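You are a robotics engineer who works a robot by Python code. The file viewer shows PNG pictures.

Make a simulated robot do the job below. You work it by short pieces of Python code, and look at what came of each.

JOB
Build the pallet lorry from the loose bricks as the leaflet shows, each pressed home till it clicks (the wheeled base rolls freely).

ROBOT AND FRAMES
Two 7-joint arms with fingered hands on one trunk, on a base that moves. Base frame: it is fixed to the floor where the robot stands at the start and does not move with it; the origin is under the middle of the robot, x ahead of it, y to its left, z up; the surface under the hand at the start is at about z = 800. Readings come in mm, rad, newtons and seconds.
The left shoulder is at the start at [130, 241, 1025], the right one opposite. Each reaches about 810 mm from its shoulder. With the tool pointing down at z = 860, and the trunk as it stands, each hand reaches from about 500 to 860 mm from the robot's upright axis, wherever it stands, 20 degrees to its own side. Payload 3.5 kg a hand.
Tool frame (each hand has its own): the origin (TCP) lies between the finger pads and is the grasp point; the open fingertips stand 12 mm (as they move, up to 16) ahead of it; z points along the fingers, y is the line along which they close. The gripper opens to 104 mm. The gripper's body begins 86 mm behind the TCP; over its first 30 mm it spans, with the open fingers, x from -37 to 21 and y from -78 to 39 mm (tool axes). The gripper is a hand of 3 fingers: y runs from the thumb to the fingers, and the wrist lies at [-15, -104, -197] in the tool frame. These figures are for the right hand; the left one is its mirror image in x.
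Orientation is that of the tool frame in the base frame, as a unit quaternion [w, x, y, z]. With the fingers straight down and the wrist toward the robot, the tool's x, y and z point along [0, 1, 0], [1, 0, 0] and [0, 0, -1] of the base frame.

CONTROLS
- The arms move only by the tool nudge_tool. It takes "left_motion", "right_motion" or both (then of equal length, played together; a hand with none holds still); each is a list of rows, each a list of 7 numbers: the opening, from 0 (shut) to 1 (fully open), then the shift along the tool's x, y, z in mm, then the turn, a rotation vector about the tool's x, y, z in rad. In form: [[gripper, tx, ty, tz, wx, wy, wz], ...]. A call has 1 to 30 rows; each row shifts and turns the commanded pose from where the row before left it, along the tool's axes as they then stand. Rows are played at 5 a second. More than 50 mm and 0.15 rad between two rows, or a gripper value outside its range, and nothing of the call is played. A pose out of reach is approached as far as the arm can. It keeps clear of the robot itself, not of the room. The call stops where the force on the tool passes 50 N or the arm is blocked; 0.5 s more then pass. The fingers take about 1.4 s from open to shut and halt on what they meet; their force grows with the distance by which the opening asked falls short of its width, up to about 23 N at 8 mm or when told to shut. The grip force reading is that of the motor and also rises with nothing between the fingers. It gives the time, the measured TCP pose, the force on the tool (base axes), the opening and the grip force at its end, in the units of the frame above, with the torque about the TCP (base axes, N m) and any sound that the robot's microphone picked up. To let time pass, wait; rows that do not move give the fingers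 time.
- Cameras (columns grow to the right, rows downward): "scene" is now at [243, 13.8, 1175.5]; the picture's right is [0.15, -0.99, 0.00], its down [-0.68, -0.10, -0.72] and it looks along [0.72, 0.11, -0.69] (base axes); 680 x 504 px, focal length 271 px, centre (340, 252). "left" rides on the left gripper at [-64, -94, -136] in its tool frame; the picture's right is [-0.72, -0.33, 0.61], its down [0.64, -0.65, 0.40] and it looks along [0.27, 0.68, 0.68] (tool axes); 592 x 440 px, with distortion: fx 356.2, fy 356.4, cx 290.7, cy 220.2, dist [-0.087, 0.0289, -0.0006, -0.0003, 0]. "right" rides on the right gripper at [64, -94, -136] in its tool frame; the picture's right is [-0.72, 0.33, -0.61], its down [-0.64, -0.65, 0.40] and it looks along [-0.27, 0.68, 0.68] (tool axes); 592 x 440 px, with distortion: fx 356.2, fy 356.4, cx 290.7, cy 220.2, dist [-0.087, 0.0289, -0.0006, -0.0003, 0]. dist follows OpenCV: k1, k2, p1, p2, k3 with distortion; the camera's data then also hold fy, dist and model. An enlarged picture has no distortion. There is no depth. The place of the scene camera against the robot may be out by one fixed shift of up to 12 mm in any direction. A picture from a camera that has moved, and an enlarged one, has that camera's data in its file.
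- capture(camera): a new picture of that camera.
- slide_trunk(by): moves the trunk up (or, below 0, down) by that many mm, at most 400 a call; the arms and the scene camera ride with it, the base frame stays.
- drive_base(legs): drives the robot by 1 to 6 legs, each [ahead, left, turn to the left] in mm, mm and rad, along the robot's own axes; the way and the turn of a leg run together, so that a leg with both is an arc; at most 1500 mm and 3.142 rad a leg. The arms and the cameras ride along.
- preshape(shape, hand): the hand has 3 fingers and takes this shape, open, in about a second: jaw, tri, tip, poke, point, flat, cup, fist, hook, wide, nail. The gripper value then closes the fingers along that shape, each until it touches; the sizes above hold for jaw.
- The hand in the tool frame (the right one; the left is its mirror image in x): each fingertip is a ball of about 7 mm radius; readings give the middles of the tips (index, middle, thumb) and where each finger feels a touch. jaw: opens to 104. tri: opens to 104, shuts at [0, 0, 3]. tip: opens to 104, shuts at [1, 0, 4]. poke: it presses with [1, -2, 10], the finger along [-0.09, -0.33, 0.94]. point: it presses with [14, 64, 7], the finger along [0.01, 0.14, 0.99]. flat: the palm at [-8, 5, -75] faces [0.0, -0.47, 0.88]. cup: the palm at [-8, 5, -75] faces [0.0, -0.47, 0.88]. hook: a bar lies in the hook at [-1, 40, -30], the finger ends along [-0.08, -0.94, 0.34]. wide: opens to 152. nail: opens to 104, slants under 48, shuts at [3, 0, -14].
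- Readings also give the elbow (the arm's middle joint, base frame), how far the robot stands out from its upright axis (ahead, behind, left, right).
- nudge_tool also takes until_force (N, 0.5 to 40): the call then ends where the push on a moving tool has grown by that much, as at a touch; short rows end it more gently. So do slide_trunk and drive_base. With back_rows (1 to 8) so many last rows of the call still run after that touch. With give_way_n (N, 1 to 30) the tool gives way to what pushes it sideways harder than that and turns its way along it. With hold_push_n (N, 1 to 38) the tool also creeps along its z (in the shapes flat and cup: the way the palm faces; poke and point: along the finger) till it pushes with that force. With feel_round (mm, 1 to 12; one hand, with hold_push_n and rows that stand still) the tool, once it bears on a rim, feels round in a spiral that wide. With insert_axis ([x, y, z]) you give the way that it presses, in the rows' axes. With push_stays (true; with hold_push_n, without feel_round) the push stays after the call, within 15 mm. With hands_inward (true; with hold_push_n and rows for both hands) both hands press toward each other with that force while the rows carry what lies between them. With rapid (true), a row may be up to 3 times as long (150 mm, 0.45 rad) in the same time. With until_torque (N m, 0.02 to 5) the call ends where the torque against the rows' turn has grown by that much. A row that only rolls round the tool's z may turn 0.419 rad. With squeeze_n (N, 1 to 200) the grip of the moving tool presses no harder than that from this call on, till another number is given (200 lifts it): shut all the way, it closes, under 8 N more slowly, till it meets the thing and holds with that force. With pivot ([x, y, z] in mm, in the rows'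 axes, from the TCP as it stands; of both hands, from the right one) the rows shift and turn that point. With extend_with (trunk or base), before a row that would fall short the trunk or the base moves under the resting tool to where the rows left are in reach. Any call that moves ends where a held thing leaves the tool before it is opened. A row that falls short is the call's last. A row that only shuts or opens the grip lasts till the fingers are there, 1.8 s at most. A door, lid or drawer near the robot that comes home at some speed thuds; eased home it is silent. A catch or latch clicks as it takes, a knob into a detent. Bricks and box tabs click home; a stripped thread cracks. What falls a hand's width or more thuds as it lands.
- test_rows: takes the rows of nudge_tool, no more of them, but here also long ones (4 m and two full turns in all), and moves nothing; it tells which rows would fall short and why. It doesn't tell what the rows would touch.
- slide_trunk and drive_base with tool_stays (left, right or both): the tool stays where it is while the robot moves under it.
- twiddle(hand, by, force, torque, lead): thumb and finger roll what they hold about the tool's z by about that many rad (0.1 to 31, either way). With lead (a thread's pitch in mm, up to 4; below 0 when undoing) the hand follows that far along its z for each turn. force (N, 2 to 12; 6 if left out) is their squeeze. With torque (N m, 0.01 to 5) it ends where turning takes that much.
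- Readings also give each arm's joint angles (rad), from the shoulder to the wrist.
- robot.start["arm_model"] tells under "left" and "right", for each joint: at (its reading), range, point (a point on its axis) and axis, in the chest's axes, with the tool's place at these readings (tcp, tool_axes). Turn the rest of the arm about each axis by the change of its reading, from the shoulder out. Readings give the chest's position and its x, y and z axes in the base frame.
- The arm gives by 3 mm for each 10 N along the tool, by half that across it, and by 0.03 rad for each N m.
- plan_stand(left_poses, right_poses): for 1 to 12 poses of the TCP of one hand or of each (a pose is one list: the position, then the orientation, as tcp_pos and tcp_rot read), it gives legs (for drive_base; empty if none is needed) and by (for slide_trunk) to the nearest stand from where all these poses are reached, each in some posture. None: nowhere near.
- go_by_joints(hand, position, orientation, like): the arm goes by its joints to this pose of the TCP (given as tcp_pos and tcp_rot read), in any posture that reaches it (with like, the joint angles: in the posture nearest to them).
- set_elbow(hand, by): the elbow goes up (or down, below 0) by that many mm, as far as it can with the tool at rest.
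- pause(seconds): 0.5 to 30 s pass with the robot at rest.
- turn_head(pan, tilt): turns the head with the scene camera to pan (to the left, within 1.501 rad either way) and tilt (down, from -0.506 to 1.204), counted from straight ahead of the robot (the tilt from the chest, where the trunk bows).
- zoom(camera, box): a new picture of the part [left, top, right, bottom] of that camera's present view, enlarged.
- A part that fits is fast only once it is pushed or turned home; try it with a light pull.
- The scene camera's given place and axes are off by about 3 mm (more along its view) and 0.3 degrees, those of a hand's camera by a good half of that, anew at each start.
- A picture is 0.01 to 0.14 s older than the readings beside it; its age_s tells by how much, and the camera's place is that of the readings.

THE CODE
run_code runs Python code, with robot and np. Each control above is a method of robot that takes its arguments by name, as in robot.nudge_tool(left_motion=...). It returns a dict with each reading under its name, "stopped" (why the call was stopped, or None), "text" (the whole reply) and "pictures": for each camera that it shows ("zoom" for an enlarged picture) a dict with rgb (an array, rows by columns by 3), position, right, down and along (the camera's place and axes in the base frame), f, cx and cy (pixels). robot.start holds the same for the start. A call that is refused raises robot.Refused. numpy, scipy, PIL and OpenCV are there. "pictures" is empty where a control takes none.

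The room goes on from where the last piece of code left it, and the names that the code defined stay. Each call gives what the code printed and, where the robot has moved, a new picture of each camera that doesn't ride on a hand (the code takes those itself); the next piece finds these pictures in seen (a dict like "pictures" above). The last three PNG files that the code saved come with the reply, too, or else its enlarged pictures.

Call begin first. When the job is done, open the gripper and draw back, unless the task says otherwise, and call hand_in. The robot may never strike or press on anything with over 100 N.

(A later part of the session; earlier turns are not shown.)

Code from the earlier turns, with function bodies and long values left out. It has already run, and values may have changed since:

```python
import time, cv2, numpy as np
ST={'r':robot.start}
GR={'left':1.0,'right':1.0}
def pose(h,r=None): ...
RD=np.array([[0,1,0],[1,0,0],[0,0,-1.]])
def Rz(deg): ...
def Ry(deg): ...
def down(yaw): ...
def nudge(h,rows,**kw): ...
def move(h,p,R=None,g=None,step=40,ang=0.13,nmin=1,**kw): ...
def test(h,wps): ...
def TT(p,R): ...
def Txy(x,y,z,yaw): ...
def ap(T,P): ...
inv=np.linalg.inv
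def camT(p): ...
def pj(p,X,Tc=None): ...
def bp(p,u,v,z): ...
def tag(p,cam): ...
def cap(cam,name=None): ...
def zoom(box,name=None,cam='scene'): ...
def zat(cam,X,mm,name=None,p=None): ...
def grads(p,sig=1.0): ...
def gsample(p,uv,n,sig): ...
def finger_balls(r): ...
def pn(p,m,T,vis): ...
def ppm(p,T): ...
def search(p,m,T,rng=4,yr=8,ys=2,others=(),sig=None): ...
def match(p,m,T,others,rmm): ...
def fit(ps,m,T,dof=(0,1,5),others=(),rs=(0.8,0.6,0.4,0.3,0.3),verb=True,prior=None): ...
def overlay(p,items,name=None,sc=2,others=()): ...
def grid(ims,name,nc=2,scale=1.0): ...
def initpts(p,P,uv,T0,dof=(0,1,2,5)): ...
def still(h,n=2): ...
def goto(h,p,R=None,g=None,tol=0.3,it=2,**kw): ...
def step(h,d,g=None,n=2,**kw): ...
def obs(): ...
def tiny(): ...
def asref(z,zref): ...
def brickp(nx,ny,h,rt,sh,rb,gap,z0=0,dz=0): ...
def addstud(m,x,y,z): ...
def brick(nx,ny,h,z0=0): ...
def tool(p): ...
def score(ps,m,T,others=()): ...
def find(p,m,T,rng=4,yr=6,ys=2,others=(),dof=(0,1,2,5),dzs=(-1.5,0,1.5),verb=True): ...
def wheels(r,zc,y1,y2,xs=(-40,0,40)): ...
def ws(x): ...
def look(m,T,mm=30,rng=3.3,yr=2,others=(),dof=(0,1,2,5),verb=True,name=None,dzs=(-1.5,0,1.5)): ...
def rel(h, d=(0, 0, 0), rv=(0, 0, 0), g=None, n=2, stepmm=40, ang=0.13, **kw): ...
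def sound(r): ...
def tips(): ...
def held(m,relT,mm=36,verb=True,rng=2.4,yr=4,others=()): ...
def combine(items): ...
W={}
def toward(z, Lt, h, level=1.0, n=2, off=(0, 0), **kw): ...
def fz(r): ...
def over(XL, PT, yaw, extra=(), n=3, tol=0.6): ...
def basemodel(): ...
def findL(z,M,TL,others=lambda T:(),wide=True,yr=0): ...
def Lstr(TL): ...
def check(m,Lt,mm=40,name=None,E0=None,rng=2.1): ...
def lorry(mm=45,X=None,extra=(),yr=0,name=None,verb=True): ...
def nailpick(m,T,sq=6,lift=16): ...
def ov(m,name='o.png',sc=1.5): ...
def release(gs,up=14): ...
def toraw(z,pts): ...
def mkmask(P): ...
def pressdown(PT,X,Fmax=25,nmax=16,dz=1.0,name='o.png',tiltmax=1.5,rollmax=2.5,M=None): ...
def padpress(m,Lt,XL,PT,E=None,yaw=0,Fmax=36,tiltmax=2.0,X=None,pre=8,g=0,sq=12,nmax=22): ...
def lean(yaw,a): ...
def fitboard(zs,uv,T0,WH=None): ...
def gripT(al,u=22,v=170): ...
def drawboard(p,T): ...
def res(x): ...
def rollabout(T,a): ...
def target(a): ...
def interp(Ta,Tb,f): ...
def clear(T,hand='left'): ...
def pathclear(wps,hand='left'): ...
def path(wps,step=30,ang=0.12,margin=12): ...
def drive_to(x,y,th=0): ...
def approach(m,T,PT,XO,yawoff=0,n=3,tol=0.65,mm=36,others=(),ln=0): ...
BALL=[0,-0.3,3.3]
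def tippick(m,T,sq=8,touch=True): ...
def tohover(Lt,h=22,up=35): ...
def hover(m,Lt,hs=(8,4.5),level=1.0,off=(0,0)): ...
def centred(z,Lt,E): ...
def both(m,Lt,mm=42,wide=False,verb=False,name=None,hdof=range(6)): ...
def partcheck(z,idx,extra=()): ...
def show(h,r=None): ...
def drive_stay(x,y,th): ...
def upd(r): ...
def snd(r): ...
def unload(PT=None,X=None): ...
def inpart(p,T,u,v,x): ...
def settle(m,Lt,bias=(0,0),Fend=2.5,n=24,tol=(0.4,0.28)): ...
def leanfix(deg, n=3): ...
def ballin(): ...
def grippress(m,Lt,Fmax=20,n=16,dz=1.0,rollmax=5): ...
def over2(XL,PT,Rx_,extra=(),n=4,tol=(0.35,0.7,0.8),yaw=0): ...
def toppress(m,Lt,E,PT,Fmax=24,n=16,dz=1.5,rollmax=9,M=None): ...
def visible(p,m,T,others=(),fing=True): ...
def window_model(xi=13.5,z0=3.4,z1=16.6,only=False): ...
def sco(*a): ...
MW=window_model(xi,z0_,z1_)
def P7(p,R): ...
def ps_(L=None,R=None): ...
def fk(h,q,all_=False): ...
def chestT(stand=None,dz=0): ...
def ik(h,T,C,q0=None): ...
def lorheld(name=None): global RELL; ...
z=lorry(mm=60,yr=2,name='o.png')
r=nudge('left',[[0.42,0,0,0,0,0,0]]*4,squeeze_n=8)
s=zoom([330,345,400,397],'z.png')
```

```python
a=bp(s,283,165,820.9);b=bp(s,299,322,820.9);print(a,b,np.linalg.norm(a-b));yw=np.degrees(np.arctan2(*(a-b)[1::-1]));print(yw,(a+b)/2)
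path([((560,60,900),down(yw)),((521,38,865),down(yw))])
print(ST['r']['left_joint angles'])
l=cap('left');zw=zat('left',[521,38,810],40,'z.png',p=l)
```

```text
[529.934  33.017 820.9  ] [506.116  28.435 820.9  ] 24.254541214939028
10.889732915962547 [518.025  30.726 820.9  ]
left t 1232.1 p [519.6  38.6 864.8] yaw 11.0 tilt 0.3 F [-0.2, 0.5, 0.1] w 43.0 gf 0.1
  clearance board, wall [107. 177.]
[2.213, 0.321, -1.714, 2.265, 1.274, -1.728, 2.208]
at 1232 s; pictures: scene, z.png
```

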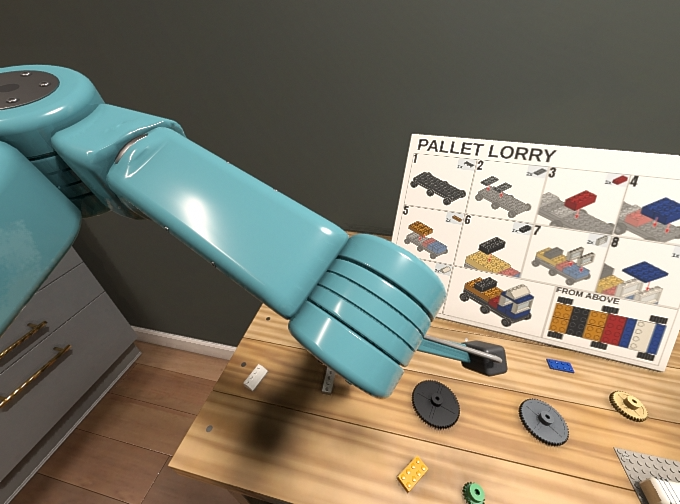

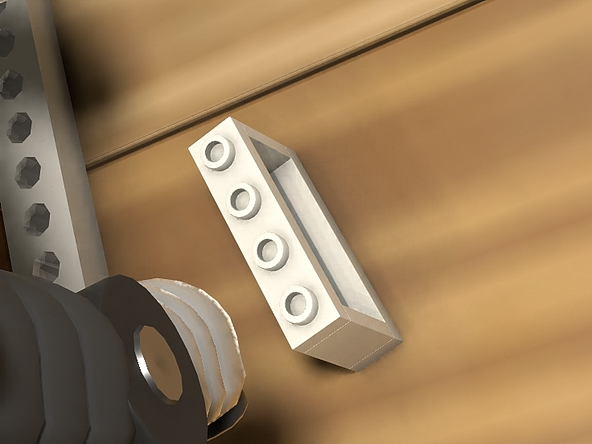

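```python
a=bp(zw,217,153,820.9);b=bp(zw,299,303,820.9);yw=np.degrees(np.arctan2(*(a-b)[1::-1]));c=(a+b)/2;print(c,yw,np.linalg.norm(a-b))
Tw=find(zw,MW,Txy(c[0],c[1],800,yw),rng=2.4,yr=4);print(score(zw,MW,Tw))
Tw=approach(MW,Tw,BALL,[0,0,32])
Tw=approach(MW,Tw,BALL,[0,0,10.5],n=4,tol=0.5)
z=look(MW,Tw,mm=36,name='o.png');Tw=z['T'];print(np.round(ap(inv(Tw)@tool(z),tips()),1),'sc',score(z,MW,Tw));show('left')
```

```text
[517.758  38.464 820.9  ] 11.593479571161621 23.82526348269511
[517.82 38.68 800.52] yaw 10.98 pitch 0.00 roll 0.00 n 334/337 med 0.033
2.9483226918970833
approach: off [ -3.3  -1.3 -29.4] rot 0.0 [517.84 38.70 800.46] yaw 10.98 pitc sc 2.95
approach: off [ 0.   0.7 -0.6] rot 0.0 [516.87 39.32 799.14] yaw 10.82 pitc sc 2.98
approach: off [-1.1  0.4 -0.3] rot 0.0 [516.02 38.98 799.01] yaw 10.95 pitc sc 3.00
approach: off [  0.2  -0.5 -20.9] rot 0.0 [517.18 38.31 799.46] yaw 10.95 pitc sc 2.98
approach: off [ 1.1  0.6 -0.7] rot 0.0 [516.70 38.79 799.80] yaw 10.99 pitc sc 2.97
approach: off [0.1 0.4 0.3] rot 0.0 [518.00 38.38 798.96] yaw 11.05 pitc sc 2.96
[517.96 38.32 799.05] yaw 11.05 pitch 0.00 roll 0.00 n 242/249 med 0.026
[[ 29.   -0.3   8.6]
 [ -3.7   8.5  60.3]
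 [-29.8  -0.   10.8]] sc 2.965984122045079
left t 1236.0 p [517.8  38.7 812.6] yaw 10.9 tilt 0.3 F [0.1, 0.4, 0.4] w 43.0 gf 0.1
at 1236 s; pictures: scene, o.png
```

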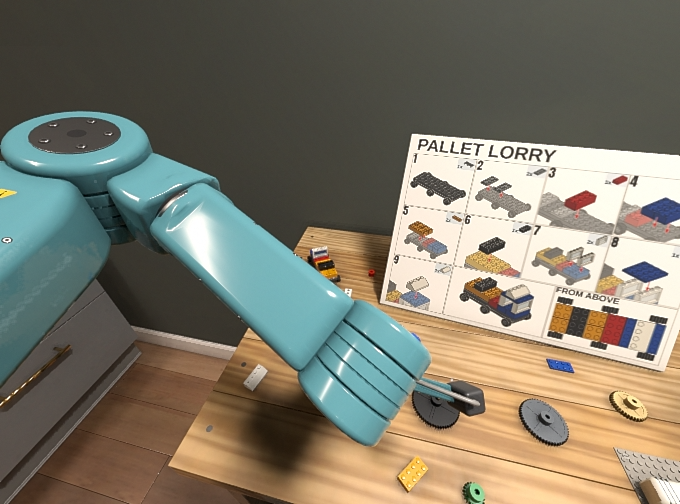

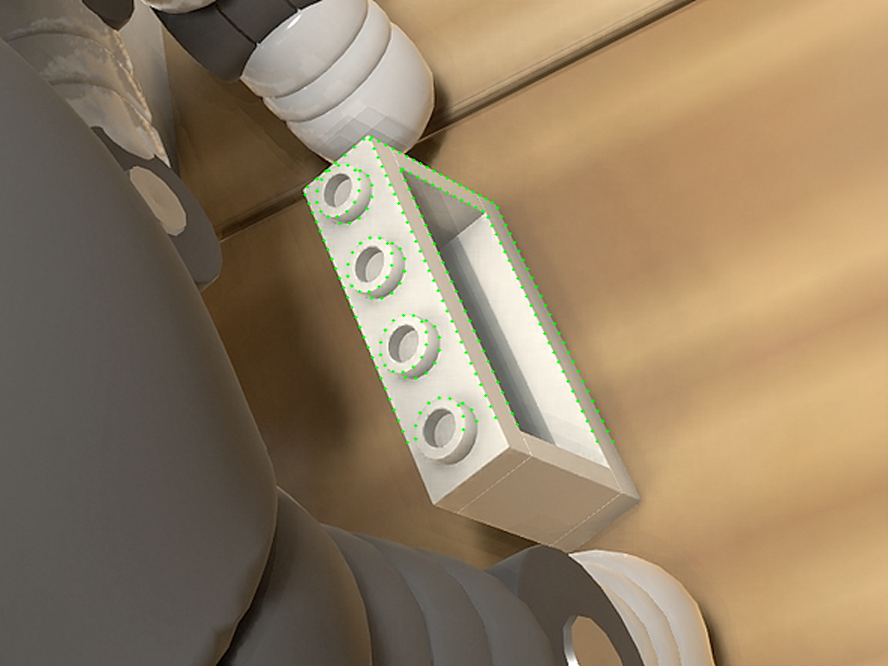

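```python
W['relb']=False;W['bias']=0
z=tippick(MW,Tw,sq=8,touch=False)
```

```text
left t 1238.1 p [517.8  38.6 812.6] yaw 10.9 tilt 0.3 F [-0.8, 0.3, -0.5] w 26.1 gf 8.4
gripped [0.17 -1.89 12.46] yaw 91.34 pitch 0.65 roll -179.44 [[-1.1, 19.3, 3.7], [8.7, -3.8, -56.8], [-0.3, -23.2, 2.9]]
left t 1239.1 p [519.   35.7 828.6] yaw 10.9 tilt 0.3 F [0.8, -0.9, -0.8] w 27.2 gf 8.5
lifted [0.01 -2.22 11.90] yaw 91.16 pitch -0.29 roll -179.50 sc 2.92
at 1239 s; pictures: scene, o.png
```

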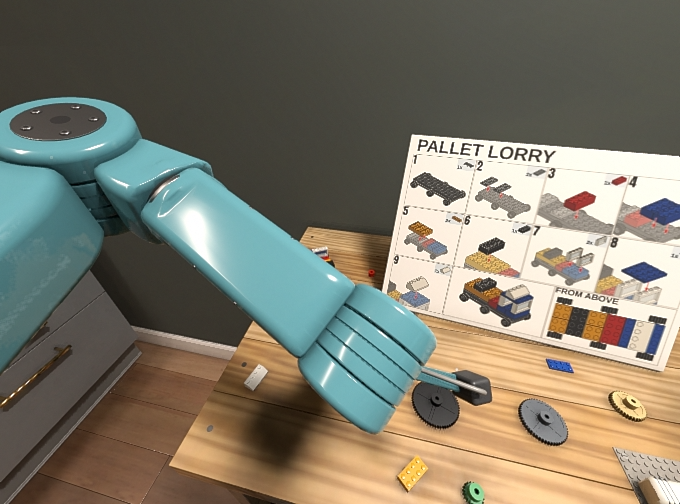

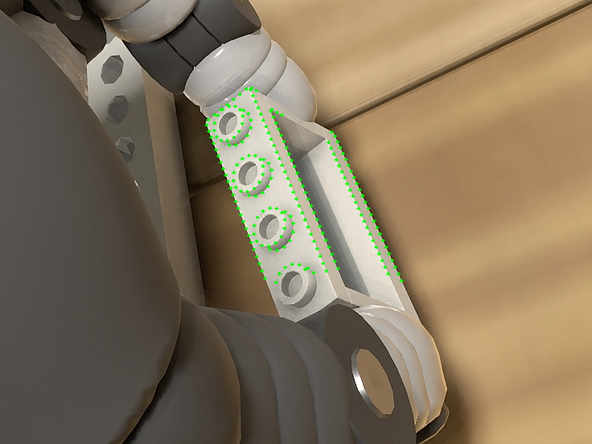

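```python
Lt=Txy(44,0,9.6,-90)
path([((540,60,900),down(5)),((690,150,905),down(-45))],step=25,ang=0.1)
tohover(Lt,h=30,up=25)
z=both(MW,Lt,mm=50,wide=True,name='o.png');l=cap('left','l.png')
```

```text
left t 1243.5 p [688.9 148.5 906.3] yaw -45.1 tilt 0.3 F [0.6, 0.3, 0.4] w 26.6 gf 8.0
  clearance board, wall [ 98. 172.]
hand yaw -61.1
left t 1246.7 p [780.7 154.2 868. ] yaw -61.4 tilt 0.8 F [-0.7, 0.4, 0.5] w 26.5 gf 8.3
  clearance board, wall [104.  89.]
err 0.87 -0.21 30.33 ypr 1.2 -0.4 -0.4 | c 31.29 0.67 | rel -0.5 -2.1 12.1 | sc 2.93 2.85 | L 738.8 137.2 816.1 27.65 F [-0.7, 0.4, 0.5]
at 1247 s; pictures: scene, o.png, l.png
```

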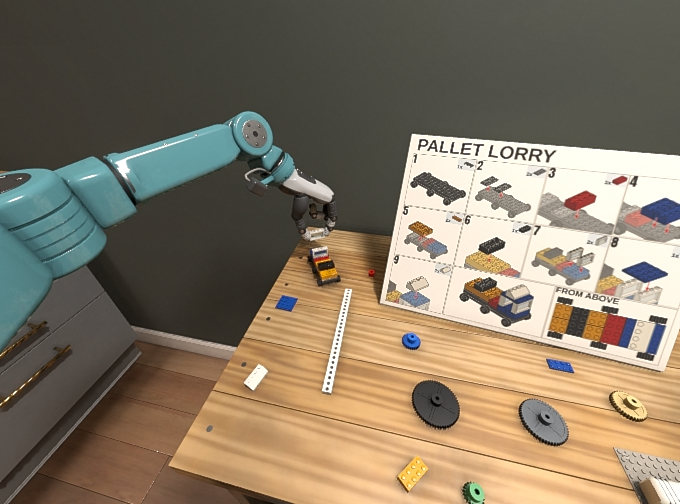

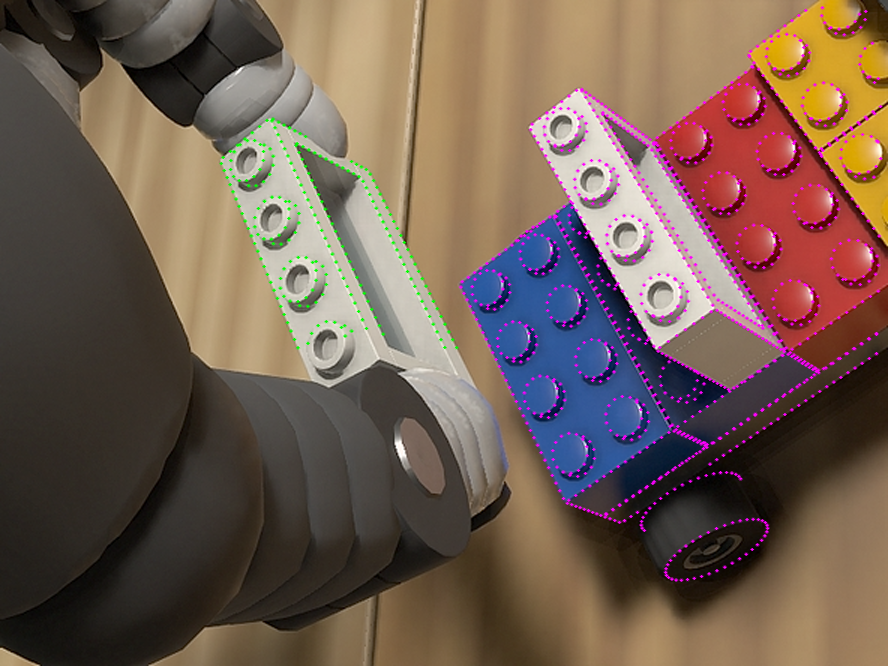

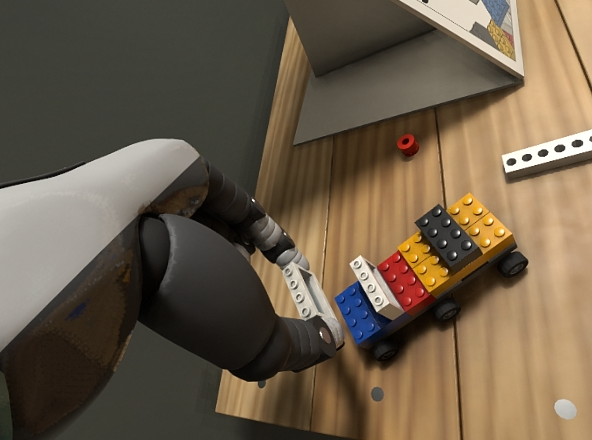

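```python
r=upd(robot.preshape(shape='poke',hand='right'));show('right');print(r['right_fingertips'],r['right_grip_width']);GR['right']=1.0
TL=W['TL'];psi=27.7
Rr=Rz(psi)@Ry(-22)@RD;PK=np.array([1,-2,10.])
tgt=ap(TL,[-24,0,23.5])-Rr@PK;print(tgt)
wps=[((520,-200,1020),Rz(15)@Ry(-10)@RD),((590,20,950),Rr),(tgt+[-20,-10,55],Rr),(tgt+[0,0,25],Rr)]
print(test('right',wps+[(tgt,Rr)]));print(pathclear(wps,'right'))
```

```text
right t 1248.3 p [ 444.9 -429.1 1119.9] yaw -5.7 tilt 0.0 F [0.1, 0.5, -0.5] w 0.1 gf 0.0
[[2.1, 5.0, 3.7], [-9.0, -3.2, -45.1], [11.0, 1.9, -38.1]] 0.1
[716.295 124.316 849.653]
every row is in reach
right fingertips at the last pose, as now bent (base frame): [[720.0, 129.0, 847.0], [701.0, 107.0, 889.0], [699.0, 127.0, 884.0]]
[ 83.663 159.155]
at 1248 s; pictures: scene
```

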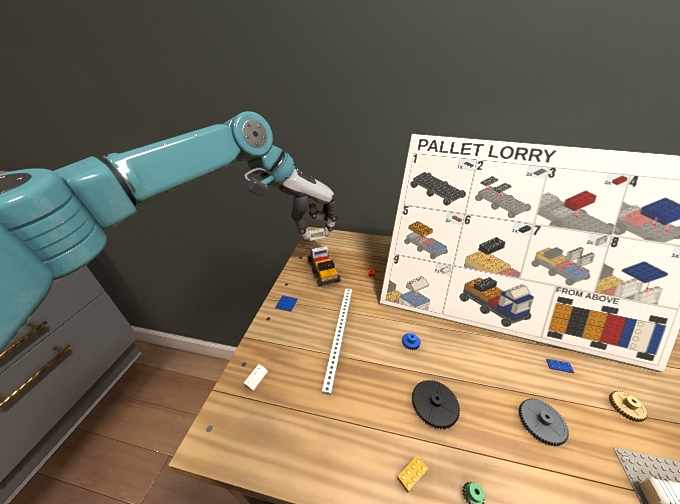

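```python
for p_,R_ in wps[:3]:
    r=move('right',p_,R_,step=30,ang=0.1);show('right')
    if r['stopped']: break
r=still('right',3);show('right');show('left');print(r['right_fingertips'])
l=cap('left');rr=cap('right');grid([l,rr],'l.png')
```

```text
right t 1250.8 p [ 521.4 -199.3 1018.7] yaw 14.9 tilt 9.9 F [-0.6, 0.8, 0.1] w 0.1 gf 0.0
right t 1252.9 p [587.1  19.9 949.8] yaw 27.8 tilt 22.1 F [0.4, 0.1, 0.2] w 0.1 gf 0.0
right t 1254.5 p [696.4 112.4 906.3] yaw 27.9 tilt 21.9 F [0.0, -0.4, 0.0] w 0.1 gf 0.2
right t 1255.1 p [696.1 112.2 906.4] yaw 27.9 tilt 21.9 F [0.8, -0.3, 0.1] w 0.1 gf 0.1
left t 1255.1 p [780.5 154.4 868. ] yaw -61.4 tilt 0.8 F [-0.7, 0.4, -0.1] w 26.1 gf 8.4
[[2.2, 0.9, 2.8], [-9.5, -3.2, -46.3], [5.8, -3.3, -41.5]]
at 1255 s; pictures: scene, l.png
```

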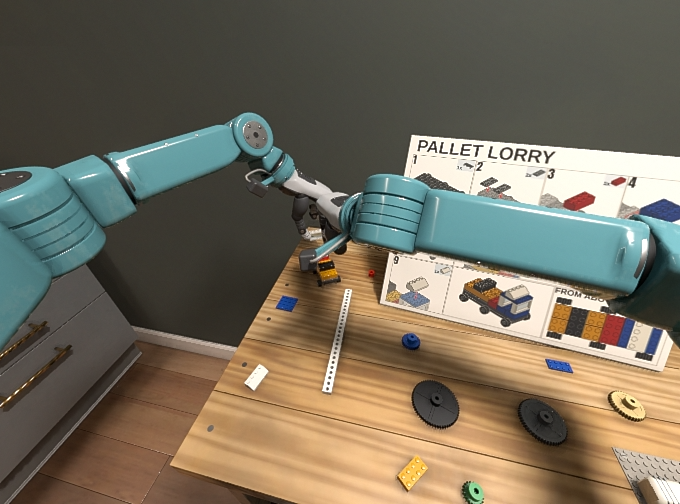

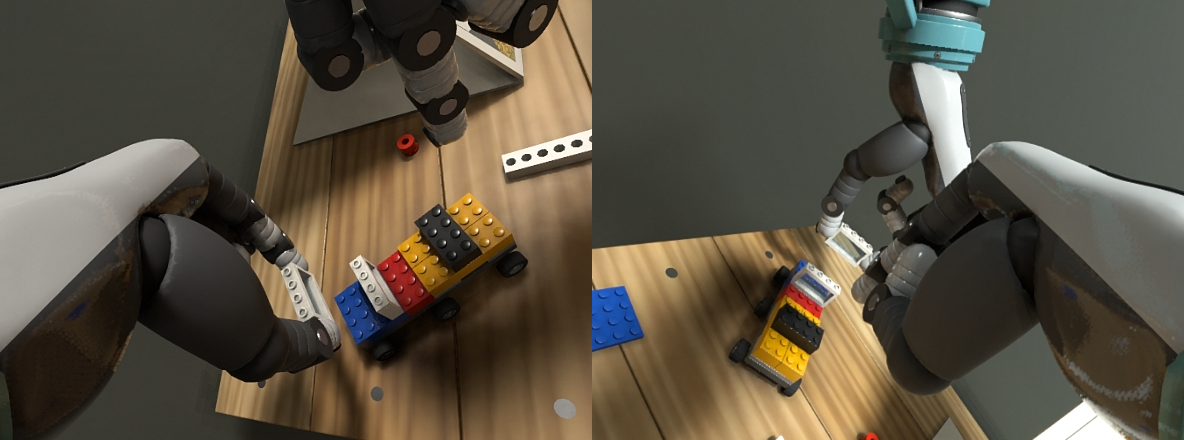

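```python
BR=np.array([2.2,0.9,2.8])
def rball(): 
    p,R=pose('right');return p+R@np.array(ST['r']['right_fingertips'][0])
move('right',ap(TL,[-24,0,55])-Rr@BR,Rr,step=15);move('right',ap(TL,[-24,0,40])-Rr@BR,Rr,step=8);still('right',3);show('right')
def rview(name='l.png'):
    z=zat('left',ap(W['TL'],[-20,0,25]),40);b=rball();print('ball in lorry',np.round(ap(inv(W['TL']),b),1))
    a=np.asarray(z['rgb']).copy();a=(255*(a/255)**0.6).astype(np.uint8);u,v=pj(z,b)[0];k=ppm(z,TT(b,np.eye(3)))
    cv2.circle(a,(int(u),int(v)),int(7*k),(0,255,0),1,cv2.LINE_AA)
    for q in ([-24,0,24.06],[-24,0,30.2]):
        u,v=pj(z,ap(W['TL'],q))[0];cv2.drawMarker(a,(int(u),int(v)),(255,0,255),cv2.MARKER_CROSS,10)
    z2=zat('right',ap(W['TL'],[-20,0,25]),40);a2=(255*(np.asarray(z2['rgb'])/255)**0.6).astype(np.uint8);u,v=pj(z2,b)[0];cv2.circle(a2,(int(u),int(v)),int(7*ppm(z2,TT(b,np.eye(3)))),(0,255,0),1,cv2.LINE_AA)
    for q in ([-24,0,24.06],[-24,0,30.2]):
        u,v=pj(z2,ap(W['TL'],q))[0];cv2.drawMarker(a2,(int(u),int(v)),(255,0,255),cv2.MARKER_CROSS,10)
    grid([a,a2],name);return z,z2
z1,z2=rview()
```

```text
right t 1257.6 p [715.8 122.6 857.4] yaw 27.4 tilt 22.1 F [-0.4, -0.4, 0.2] w 0.1 gf 0.0
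ball in lorry [-25.2  -0.1  39. ]
at 1258 s; pictures: scene, l.png
```

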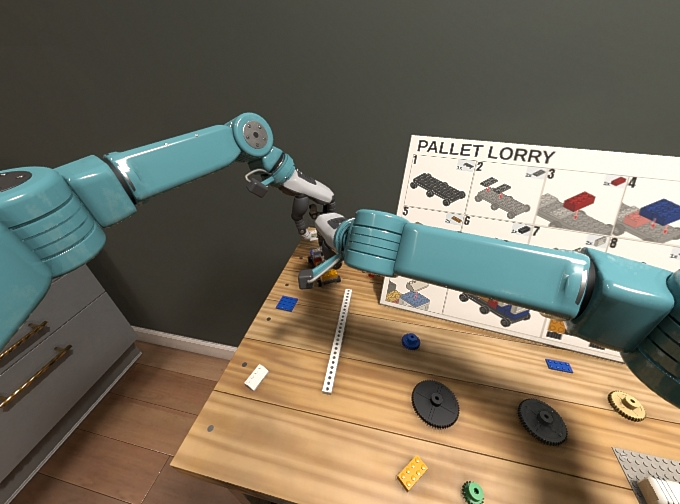

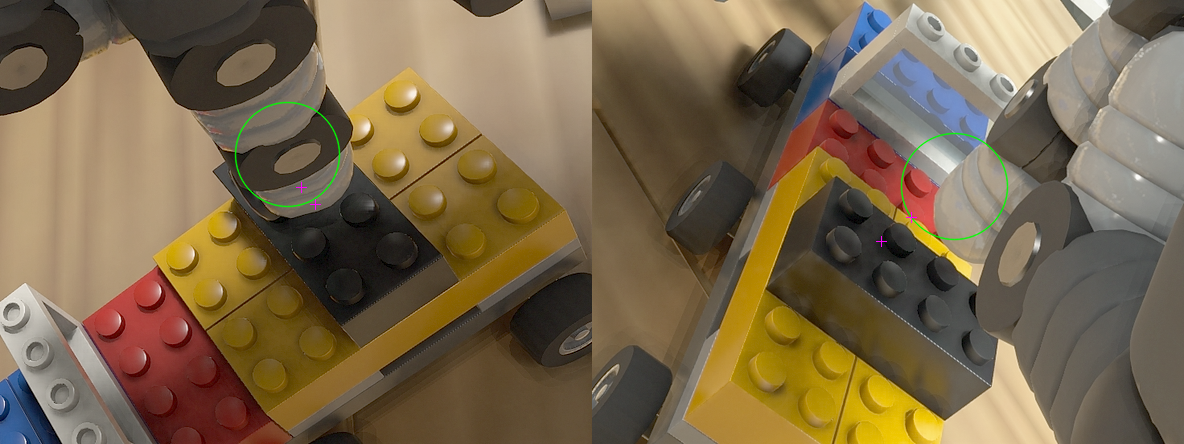

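```python
A=W['TL'][:3,:3]
r=rel('right',A@[1.5,-0.5,-4],stepmm=3)
r=rel('right',[0,0,-10],stepmm=1,until_force=2.0);show('right')
for i in range(5):
    r=still('right',4);F=r['right_mean force'];print(F,r['right_fingertips'][0],np.round(ap(inv(W['TL']),rball()),1))
    if F[2]>4: break
    rel('right',[0,0,-1.2],n=1)
z=both(MW,Lt,mm=50);z1,z2=rview()
```

```text
STOPPED stopped in row 9 (right hand): the force on the tool changed by as much as was asked; the commanded pose now lies on the row's line, as far along as the tool got
right t 1261.0 p [716.4 122.8 848.7] yaw 27.4 tilt 22.1 F [-0.2, -0.1, 1.0] w 0.1 gf 0.1
[-0.08, 0.01, 0.55] [2.4, 1.2, 3.3] [-24.1   0.2  30. ]
[0.25, -0.6, 1.85] [2.3, -0.8, 3.2] [-24.9   1.5  29. ]
[0.07, -0.64, 4.19] [1.8, 0.7, 2.3] [-24.    1.   30.2]
err 0.84 0.78 30.77 ypr 1.0 -0.6 -0.1 | c 32.60 0.16 | rel -0.0 -1.9 12.1 | sc 2.96 2.85 | L 738.1 136.9 816.1 27.64 F [-0.7, -0.3, -0.2]
ball in lorry [-23.3   1.1  30.3]
at 1267 s; pictures: scene, l.png
```

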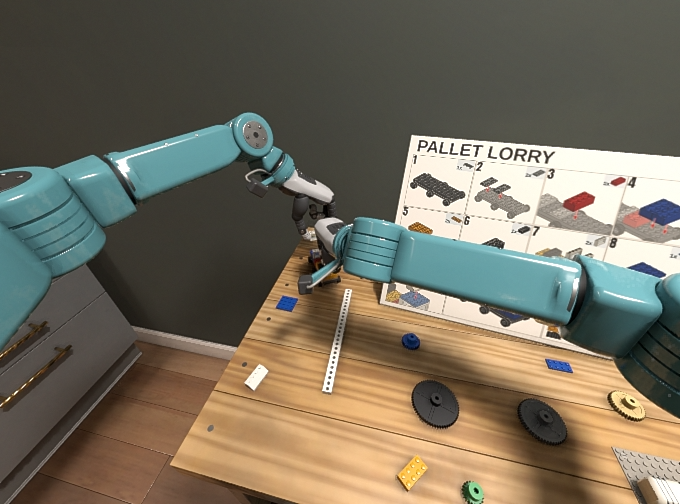

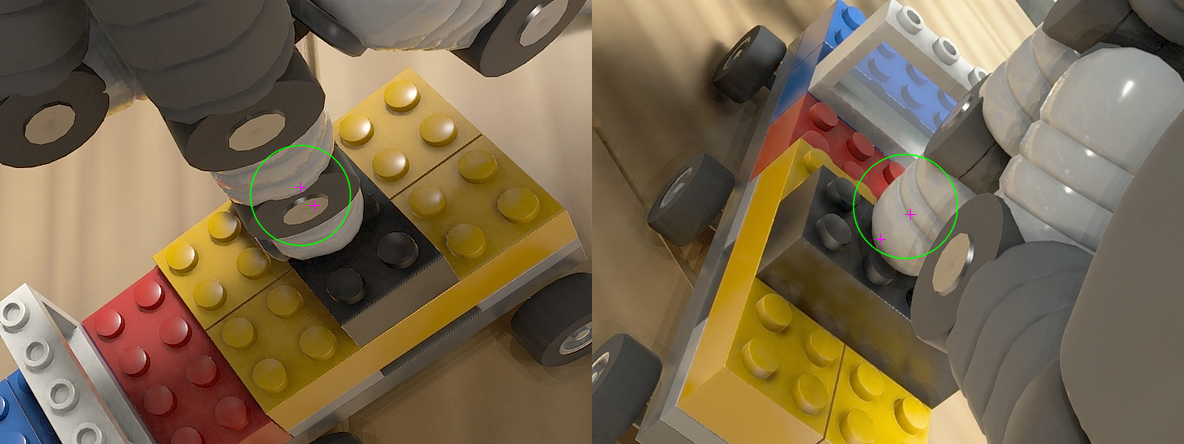

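```python
z=both(MW,Lt)
z=hover(MW,Lt,hs=(16,8,4.5));print(ST['r']['right_ft_force'],ST['r']['right_tcp_pos']);ov(MW)
l=cap('left');rr=zat('right',ap(W['TL'],[44,0,20]),45);grid([l,rr],'l.png')
```

```text
err 0.90 0.81 30.71 ypr 0.9 -0.7 -0.1 | c 32.66 0.15 | rel 0.0 -1.8 12.2 | sc 2.96 2.78 | L 738.1 136.8 816.1 27.67 F [-0.7, -0.3, -0.2]
err -0.26 0.73 15.40 ypr -0.1 -0.3 0.1 | c 15.69 0.75 | rel 0.0 -1.7 12.3 | sc 2.97 2.81 | L 738.1 136.6 816.3 27.62 F [-0.6, -0.5, -1.2]
err -0.30 3.04 8.45 ypr -0.1 0.3 -0.3 | c 10.52 2.71 | rel 0.1 -1.7 12.3 | sc 2.96 2.74 | L 736.7 134.5 815.5 27.64 F [-0.1, 0.6, 0.8]
err 0.22 -3.96 4.59 ypr -0.1 0.2 0.2 | c 1.60 3.30 | rel 0.1 -1.7 12.3 | sc 2.96 2.77 | L 739.1 135.1 814.1 27.52 F [0.0, -0.5, -0.6]
[0.0, -0.6, 3.6] [716.7, 123.6, 848.3]
at 1271 s; pictures: scene, o.png, l.png
```

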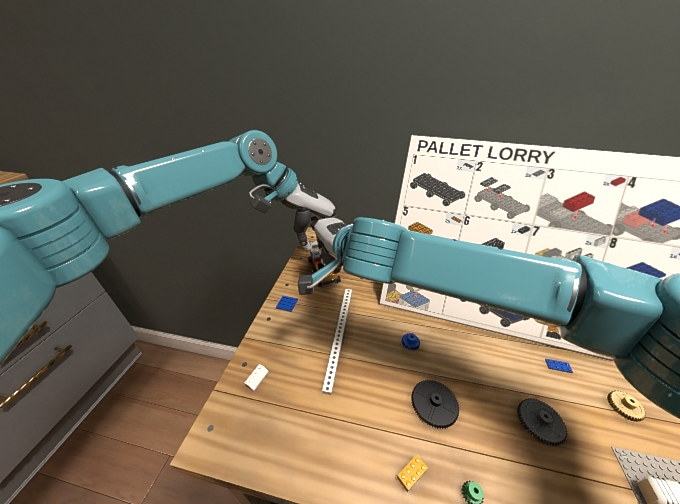

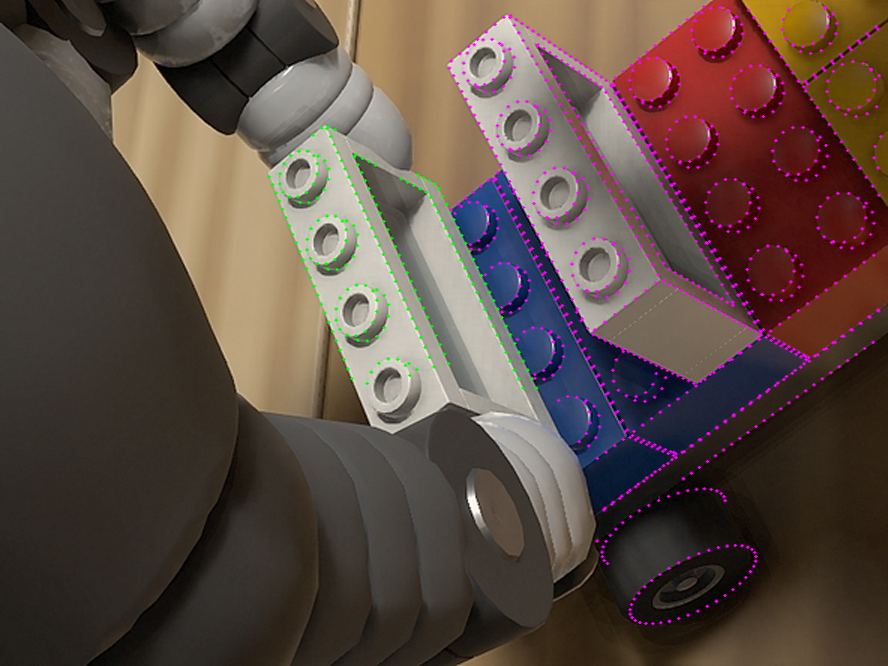

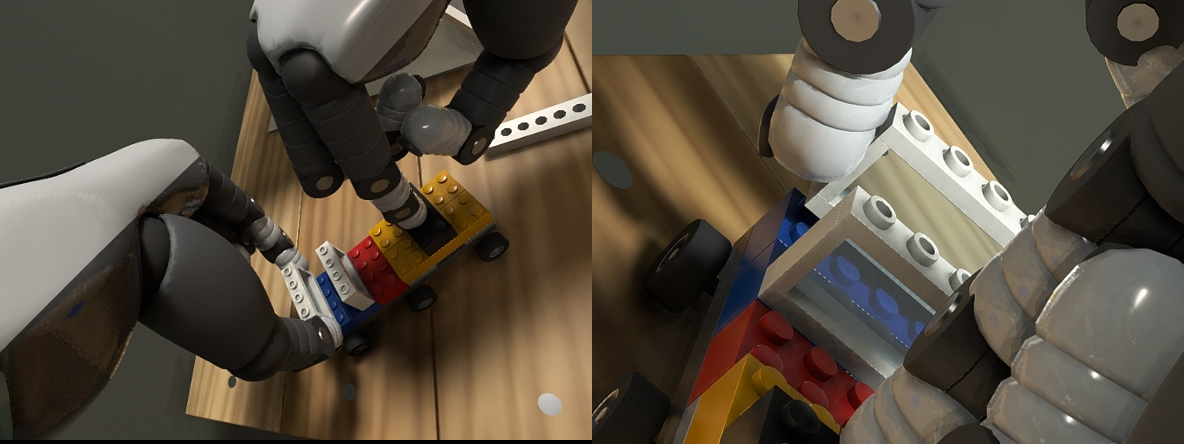

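```python
print(ST['r']['text'])
still('left',4);z=both(MW,Lt);show('left');print(ST['r']['left_joint angles'])
A=(W['TL']@Lt)[:3,:2]
for i in range(3):
    e=z['E'][:2,3]
    if np.abs(e).max()<0.6: break
    r=rel('left',-A@np.clip(e,-2,2)+[0,0,4.5-z['E'][2,3]],n=4);z=both(MW,Lt);show('left');print(r['left_joint angles'])
```

```text
t: 1270.0
left_tcp_pos: [775.8, 152.2, 841.8]
left_tcp_rot: [-0.003, 0.971, 0.238, -0.002]
left_ft_force: [0.0, -0.5, -0.6]
left_mean force: [0.16, -0.25, -0.3]
left_wrist_torque: [0.0, 0.02, -0.01]
left_grip_width: 27.3
left_grip_force: 7.8
left_shape: tip
left_fingertips: [[1.0, 19.0, 3.6], [8.8, -2.5, -58.1], [-0.2, -22.8, 3.1]]
left_touch: [[0.0, 15.2, 4.6], -, [-0.7, -16.5, 2.8]]
left_joint angles: [1.887, 0.609, -1.539, 1.082, 1.909, -1.061, -0.604]
left_elbow: [495.4, 378.3, 1031.5]
right_tcp_pos: [716.7, 123.6, 848.3]
right_tcp_rot: [0.099, 0.51, 0.838, 0.163]
right_ft_force: [0.0, -0.6, 3.6]
right_mean force: [-0.25, -0.1, 3.49]
right_wrist_torque: [-0.01, 0.0, -0.06]
right_grip_width: 0.1
right_grip_force: 0.1
right_shape: poke
right_fingertips: [[1.9, 2.7, 4.1], [-9.5, -3.2, -46.3], [5.9, -3.6, -41.1]]
right_touch: [[1.9, 3.2, 9.0], -, -]
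right_joint angles: [1.798, 0.012, -1.592, 1.41, 0.588, -0.927, 1.159]
right_elbow: [471.9, -226.7, 1004.6]
left joints allow a turn about the tool's z of: [0.524, -2.618]
trunk travel left (down, up): [-129.0, 625.0]
robot x, y, heading: [65.7, 26.0, -0.09]
stands out: [738.0, 240.0, 453.0, 295.0]
chest position: [173.2, 17.1, 1034.0]
chest axes: [[0.9482, -0.0936, -0.3036], [0.0982, 0.9952, 0.0], [0.3022, -0.0299, 0.9528]]
head pan, tilt: [0.25, 0.651]
err 0.26 -5.37 4.51 ypr -0.2 0.2 0.2 | c 0.40 4.42 | rel 0.1 -1.7 12.3 | sc 2.93 2.76 | L 740.3 135.8 814.1 27.56 F [0.5, 0.4, 0.4]
left t 1272.0 p [775.9 152.3 842. ] yaw -62.5 tilt 0.4 F [0.5, 0.4, 0.4] w 27.3 gf 7.7
[1.887, 0.609, -1.539, 1.08, 1.909, -1.061, -0.604]
stud shift [1.73 1.64 1.56 2.66 1.92]
err 0.42 13.41 3.92 ypr -2.3 1.9 1.1 | c 14.19 11.45 | rel 1.2 -1.2 12.2 | sc 2.96 2.66 | L 726.2 130.6 814.3 27.69 F [0.7, -0.6, -0.1]
left t 1275.8 p [777.7 154.7 841.2] yaw -62.5 tilt 0.4 F [0.7, -0.6, -0.1] w 26.1 gf 8.1
[1.885, 0.606, -1.538, 1.068, 1.911, -1.063, -0.614]
err 0.14 11.33 4.53 ypr -0.9 1.8 0.8 | c 12.99 9.73 | rel 0.8 -1.2 12.3 | sc 2.94 2.69 | L 726.7 130.2 815.3 27.70 F [-0.6, 0.5, 0.7]
left t 1277.3 p [776.1 153.7 843. ] yaw -62.5 tilt 0.4 F [-0.6, 0.5, 0.7] w 26.1 gf 7.8
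[1.885, 0.611, -1.538, 1.08, 1.908, -1.063, -0.606]
err -0.23 5.50 5.09 ypr -0.8 1.9 0.9 | c 9.05 4.74 | rel 0.8 -1.2 12.3 | sc 2.94 2.69 | L 729.0 132.0 815.2 27.59 F [-0.6, 0.6, -0.1]
left t 1279.3 p [774.7 152.3 843.1] yaw -62.5 tilt 0.4 F [-0.6, 0.6, -0.1] w 26.1 gf 8.0
[1.887, 0.618, -1.539, 1.098, 1.904, -1.059, -0.595]
at 1281 s; pictures: scene, 2692_zoom.png, 2695_zoom.png, 2698_zoom.png
```

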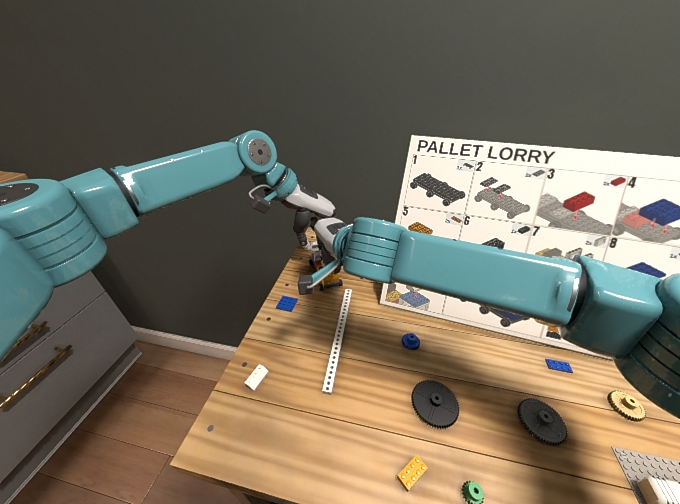

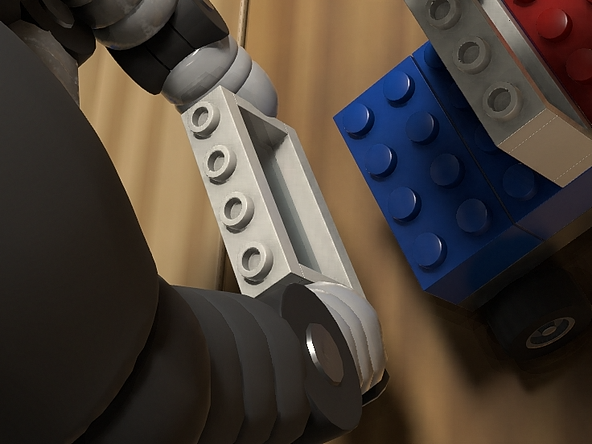

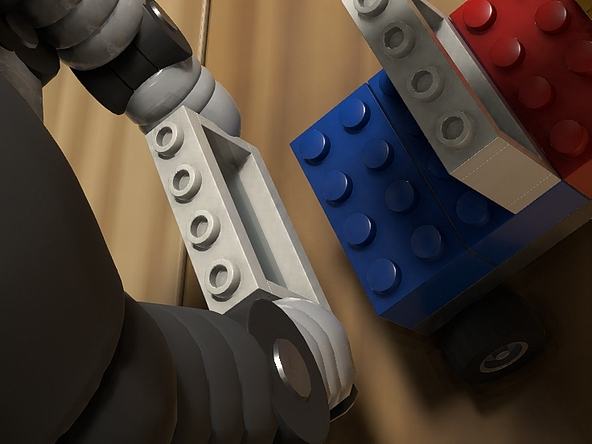

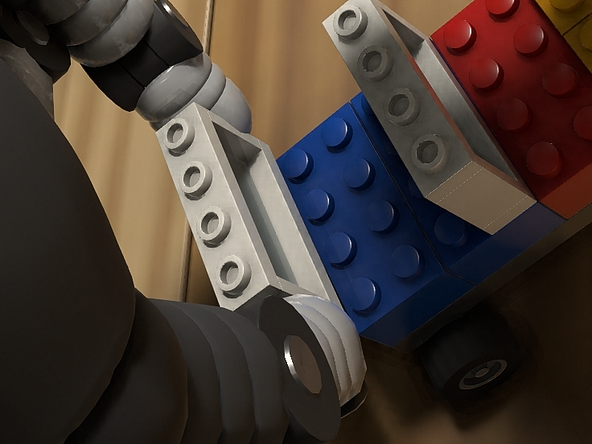

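```python
r=rel('left',[0,0,28],stepmm=14,n=1)
for i in range(8):
    r=still('left',2);z=zat('left',ap(W['TL'],[10,0,10]),60);T=findL(z,W['ML'],W['TL']);W['TL']=T
    print(r['t'],r['right_fingertips'][0],r['right_ft_force'],r['right_tcp_pos'],Lstr(T),'sc %.2f'%score(z,W['ML'],T),np.round(ap(inv(T),rball()),1))
l=cap('left');rr=cap('right');grid([l,rr],'l.png')
```

```text
1282.5 [4.1, -9.1, -1.5] [-0.3, -0.1, 3.9] [717.0, 123.9, 847.7] L 728.3 130.9 816.2 27.57 sc 2.77 [-22.3   3.1  29.5]
1283.0 [4.1, -9.1, -1.5] [0.5, -0.5, 4.2] [717.0, 123.9, 847.7] L 728.3 131.0 816.1 27.56 sc 2.76 [-22.3   3.1  29.5]
1283.5 [4.1, -9.1, -1.5] [0.5, -0.9, 4.4] [717.0, 123.9, 847.7] L 728.3 131.0 816.1 27.56 sc 2.77 [-22.3   3.1  29.5]
1284.0 [4.1, -9.1, -1.5] [-0.4, -1.3, 3.8] [717.0, 123.8, 847.7] L 728.6 131.1 816.2 27.57 sc 2.75 [-22.6   3.   29.5]
1286.1 [4.2, -8.0, -1.2] [0.4, -0.5, 3.7] [716.9, 124.1, 847.8] L 728.7 131.1 816.2 27.57 sc 2.75 [-21.5   3.4  29.7]
1288.0 [2.8, -7.5, -0.4] [-0.1, -0.4, 3.8] [716.8, 124.2, 847.8] L 732.2 132.9 816.2 27.57 sc 2.75 [-24.8   2.2  29.2]
1289.0 [4.0, -8.0, -1.0] [0.3, -0.2, 4.2] [716.8, 124.2, 847.8] L 728.1 130.9 816.1 27.56 sc 2.80 [-20.9   3.3  29.6]
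1289.8 [3.6, -9.7, -1.1] [0.0, -0.5, 3.8] [717.0, 123.9, 847.7] L 728.1 130.8 816.1 27.56 sc 2.75 [-22.4   2.6  29. ]
at 1290 s; pictures: scene, l.png
```

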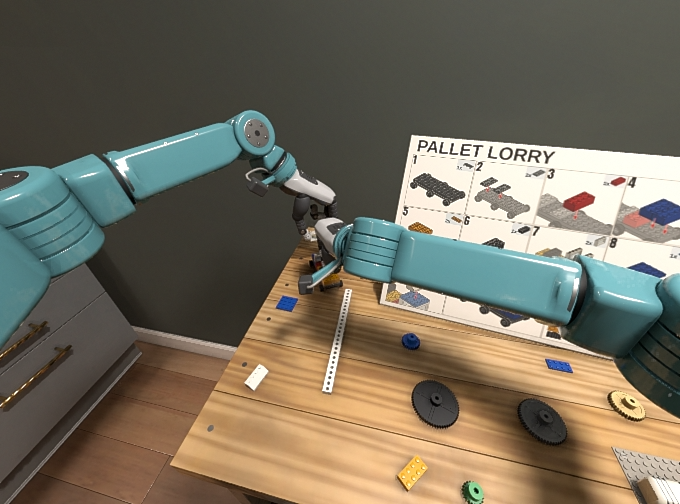

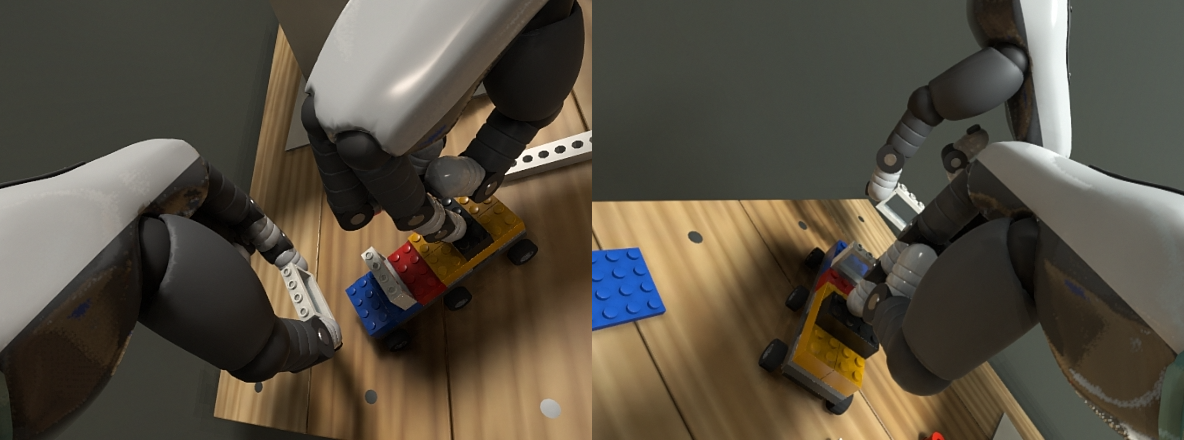

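```python
for i in range(10):
    r=rel('right',[0,0,1.0],n=3);z=zat('left',ap(W['TL'],[10,0,10]),60);T=findL(z,W['ML'],W['TL']);W['TL']=T
    print(r['t'],r['right_fingertips'][0],r['right_mean force'],r['right_tcp_pos'],Lstr(T),'sc %.2f'%score(z,W['ML'],T),np.round(ap(inv(T),rball()),1))
    if r['right_mean force'][2]<0.4 and ap(inv(T),rball())[2]>32: break
r=rel('right',[0,0,12],stepmm=4);z=lorry(mm=60,X=[10,0,10],name='o.png')
```

```text
1290.7 [3.6, -9.7, -1.1] [0.2, -0.36, 2.59] [716.8, 123.9, 847.7] L 727.9 130.8 816.1 27.56 sc 2.75 [-22.4   2.7  28.9]
1292.0 [3.6, -9.7, -1.1] [-0.09, -0.23, 0.79] [717.7, 123.3, 847.1] L 730.6 132.2 816.1 27.56 sc 2.74 [-25.    1.7  28.3]
1293.1 [3.4, -5.4, -0.4] [-0.01, -0.03, 0.24] [717.6, 123.4, 847.4] L 729.0 131.3 816.1 27.57 sc 2.78 [-19.    1.7  29.6]
stud shift [1.93 1.59 1.86 2.07 2.77]
1294.5 [2.0, 0.3, 2.7] [0.01, 0.3, 0.39] [715.9, 123.1, 849.6] L 739.1 136.6 816.3 27.57 sc 2.80 [-25.5   0.7  30.9]
1295.8 [1.8, 0.4, 3.2] [0.24, -0.15, -0.17] [717.5, 122.5, 850.0] L 743.2 138.7 816.2 27.58 sc 2.78 [-28.7  -0.7  31. ]
1296.8 [1.8, 0.4, 3.2] [-0.1, 0.17, 0.1] [717.3, 123.6, 851.3] L 743.2 138.7 816.2 27.58 sc 2.75 [-28.4   0.4  32.3]
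L 743.2 138.7 816.3 27.57 sc 2.78
at 1298 s; pictures: scene, o.png
```

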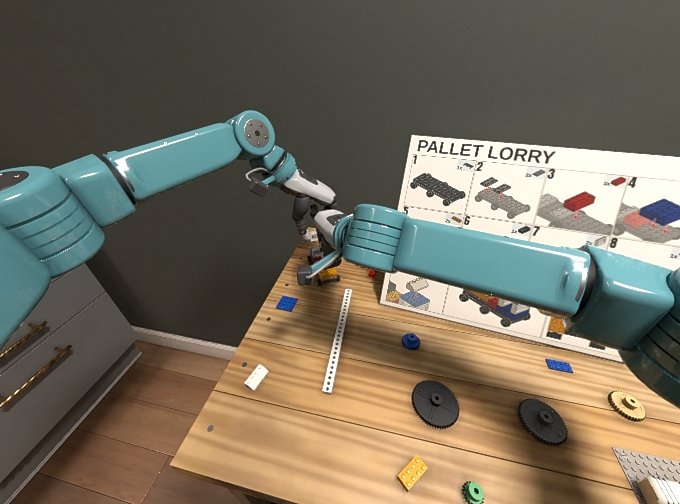

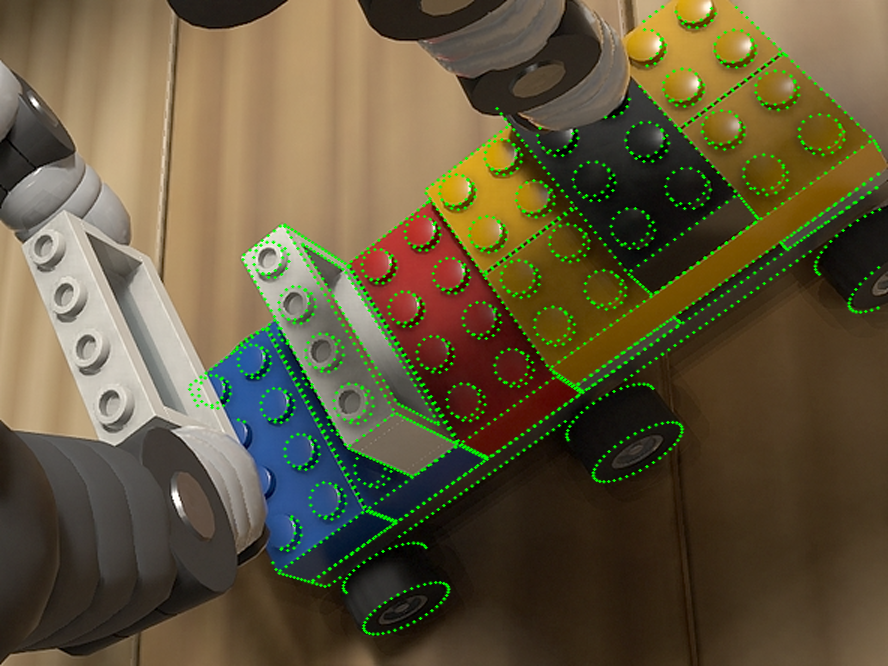

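```python
TL=W['TL'];C=chestT()
for be in (30,40,50,60):
    Rp=TL[:3,:3]@Ry(-be)@down(90);pp=ap(TL,[-24,0,8.5])-Rp@[0,0,3.3];T=TT(pp,Rp)
    q,e,m=ik('right',T,C);F,pts=fk('right',q,True)
    print(be,'e %.1f m %.2f'%(e,m),np.round(q,2),'clear',np.round(clear(T,'right')),'cam',np.round(ap(T,[70,-108,-152])),'wrist',np.round(ap(T,[-15,-104,-197])),'elbow',np.round(ap(C,pts[3])))
be=45;Rp=TL[:3,:3]@Ry(-be)@down(90);pp=ap(TL,[-24,0,8.5])-Rp@[0,0,3.3]
wps=[((660,90,925),Rr),((660,100,915),TL[:3,:3]@Ry(-35)@down(45)),(pp+TL[:3,:3]@[-40,0,70],Rp),(pp+TL[:3,:3]@[-15,0,35],Rp),(pp,Rp)]
print(test('right',wps));print(pathclear(wps,'right'))
```

```text
30 e 0.0 m 0.16 [ 1.64 -0.24 -0.96  0.65  1.48 -1.2  -1.64] clear [ 16. 150.] cam [649. -32. 924.] wrist [ 693.   -5. 1006.] elbow [ 459. -156.  975.]
40 e 0.0 m 0.26 [ 2.13 -0.14 -2.27  0.98  0.05  0.54  0.94] clear [ 28. 169.] cam [636. -39. 899.] wrist [666. -19. 988.] elbow [ 465. -189. 1083.]
50 e 0.0 m 0.38 [ 2.08 -0.02 -2.16  1.17  0.06  0.3   0.71] clear [ 26. 171.] cam [627. -44. 871.] wrist [643. -31. 965.] elbow [ 468. -222. 1073.]
60 e 0.0 m 0.49 [ 1.95  0.09 -2.    1.3  -0.01  0.13  0.49] clear [ 15. 172.] cam [622. -47. 842.] wrist [623. -41. 938.] elbow [ 470. -254. 1038.]
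every row is in reach
right fingertips at the last pose, as now bent (base frame): [[718.0, 128.0, 823.0], [696.0, 111.0, 866.0], [690.0, 109.0, 852.0]]
[ 30.132 162.598]
at 1298 s; pictures: scene
```

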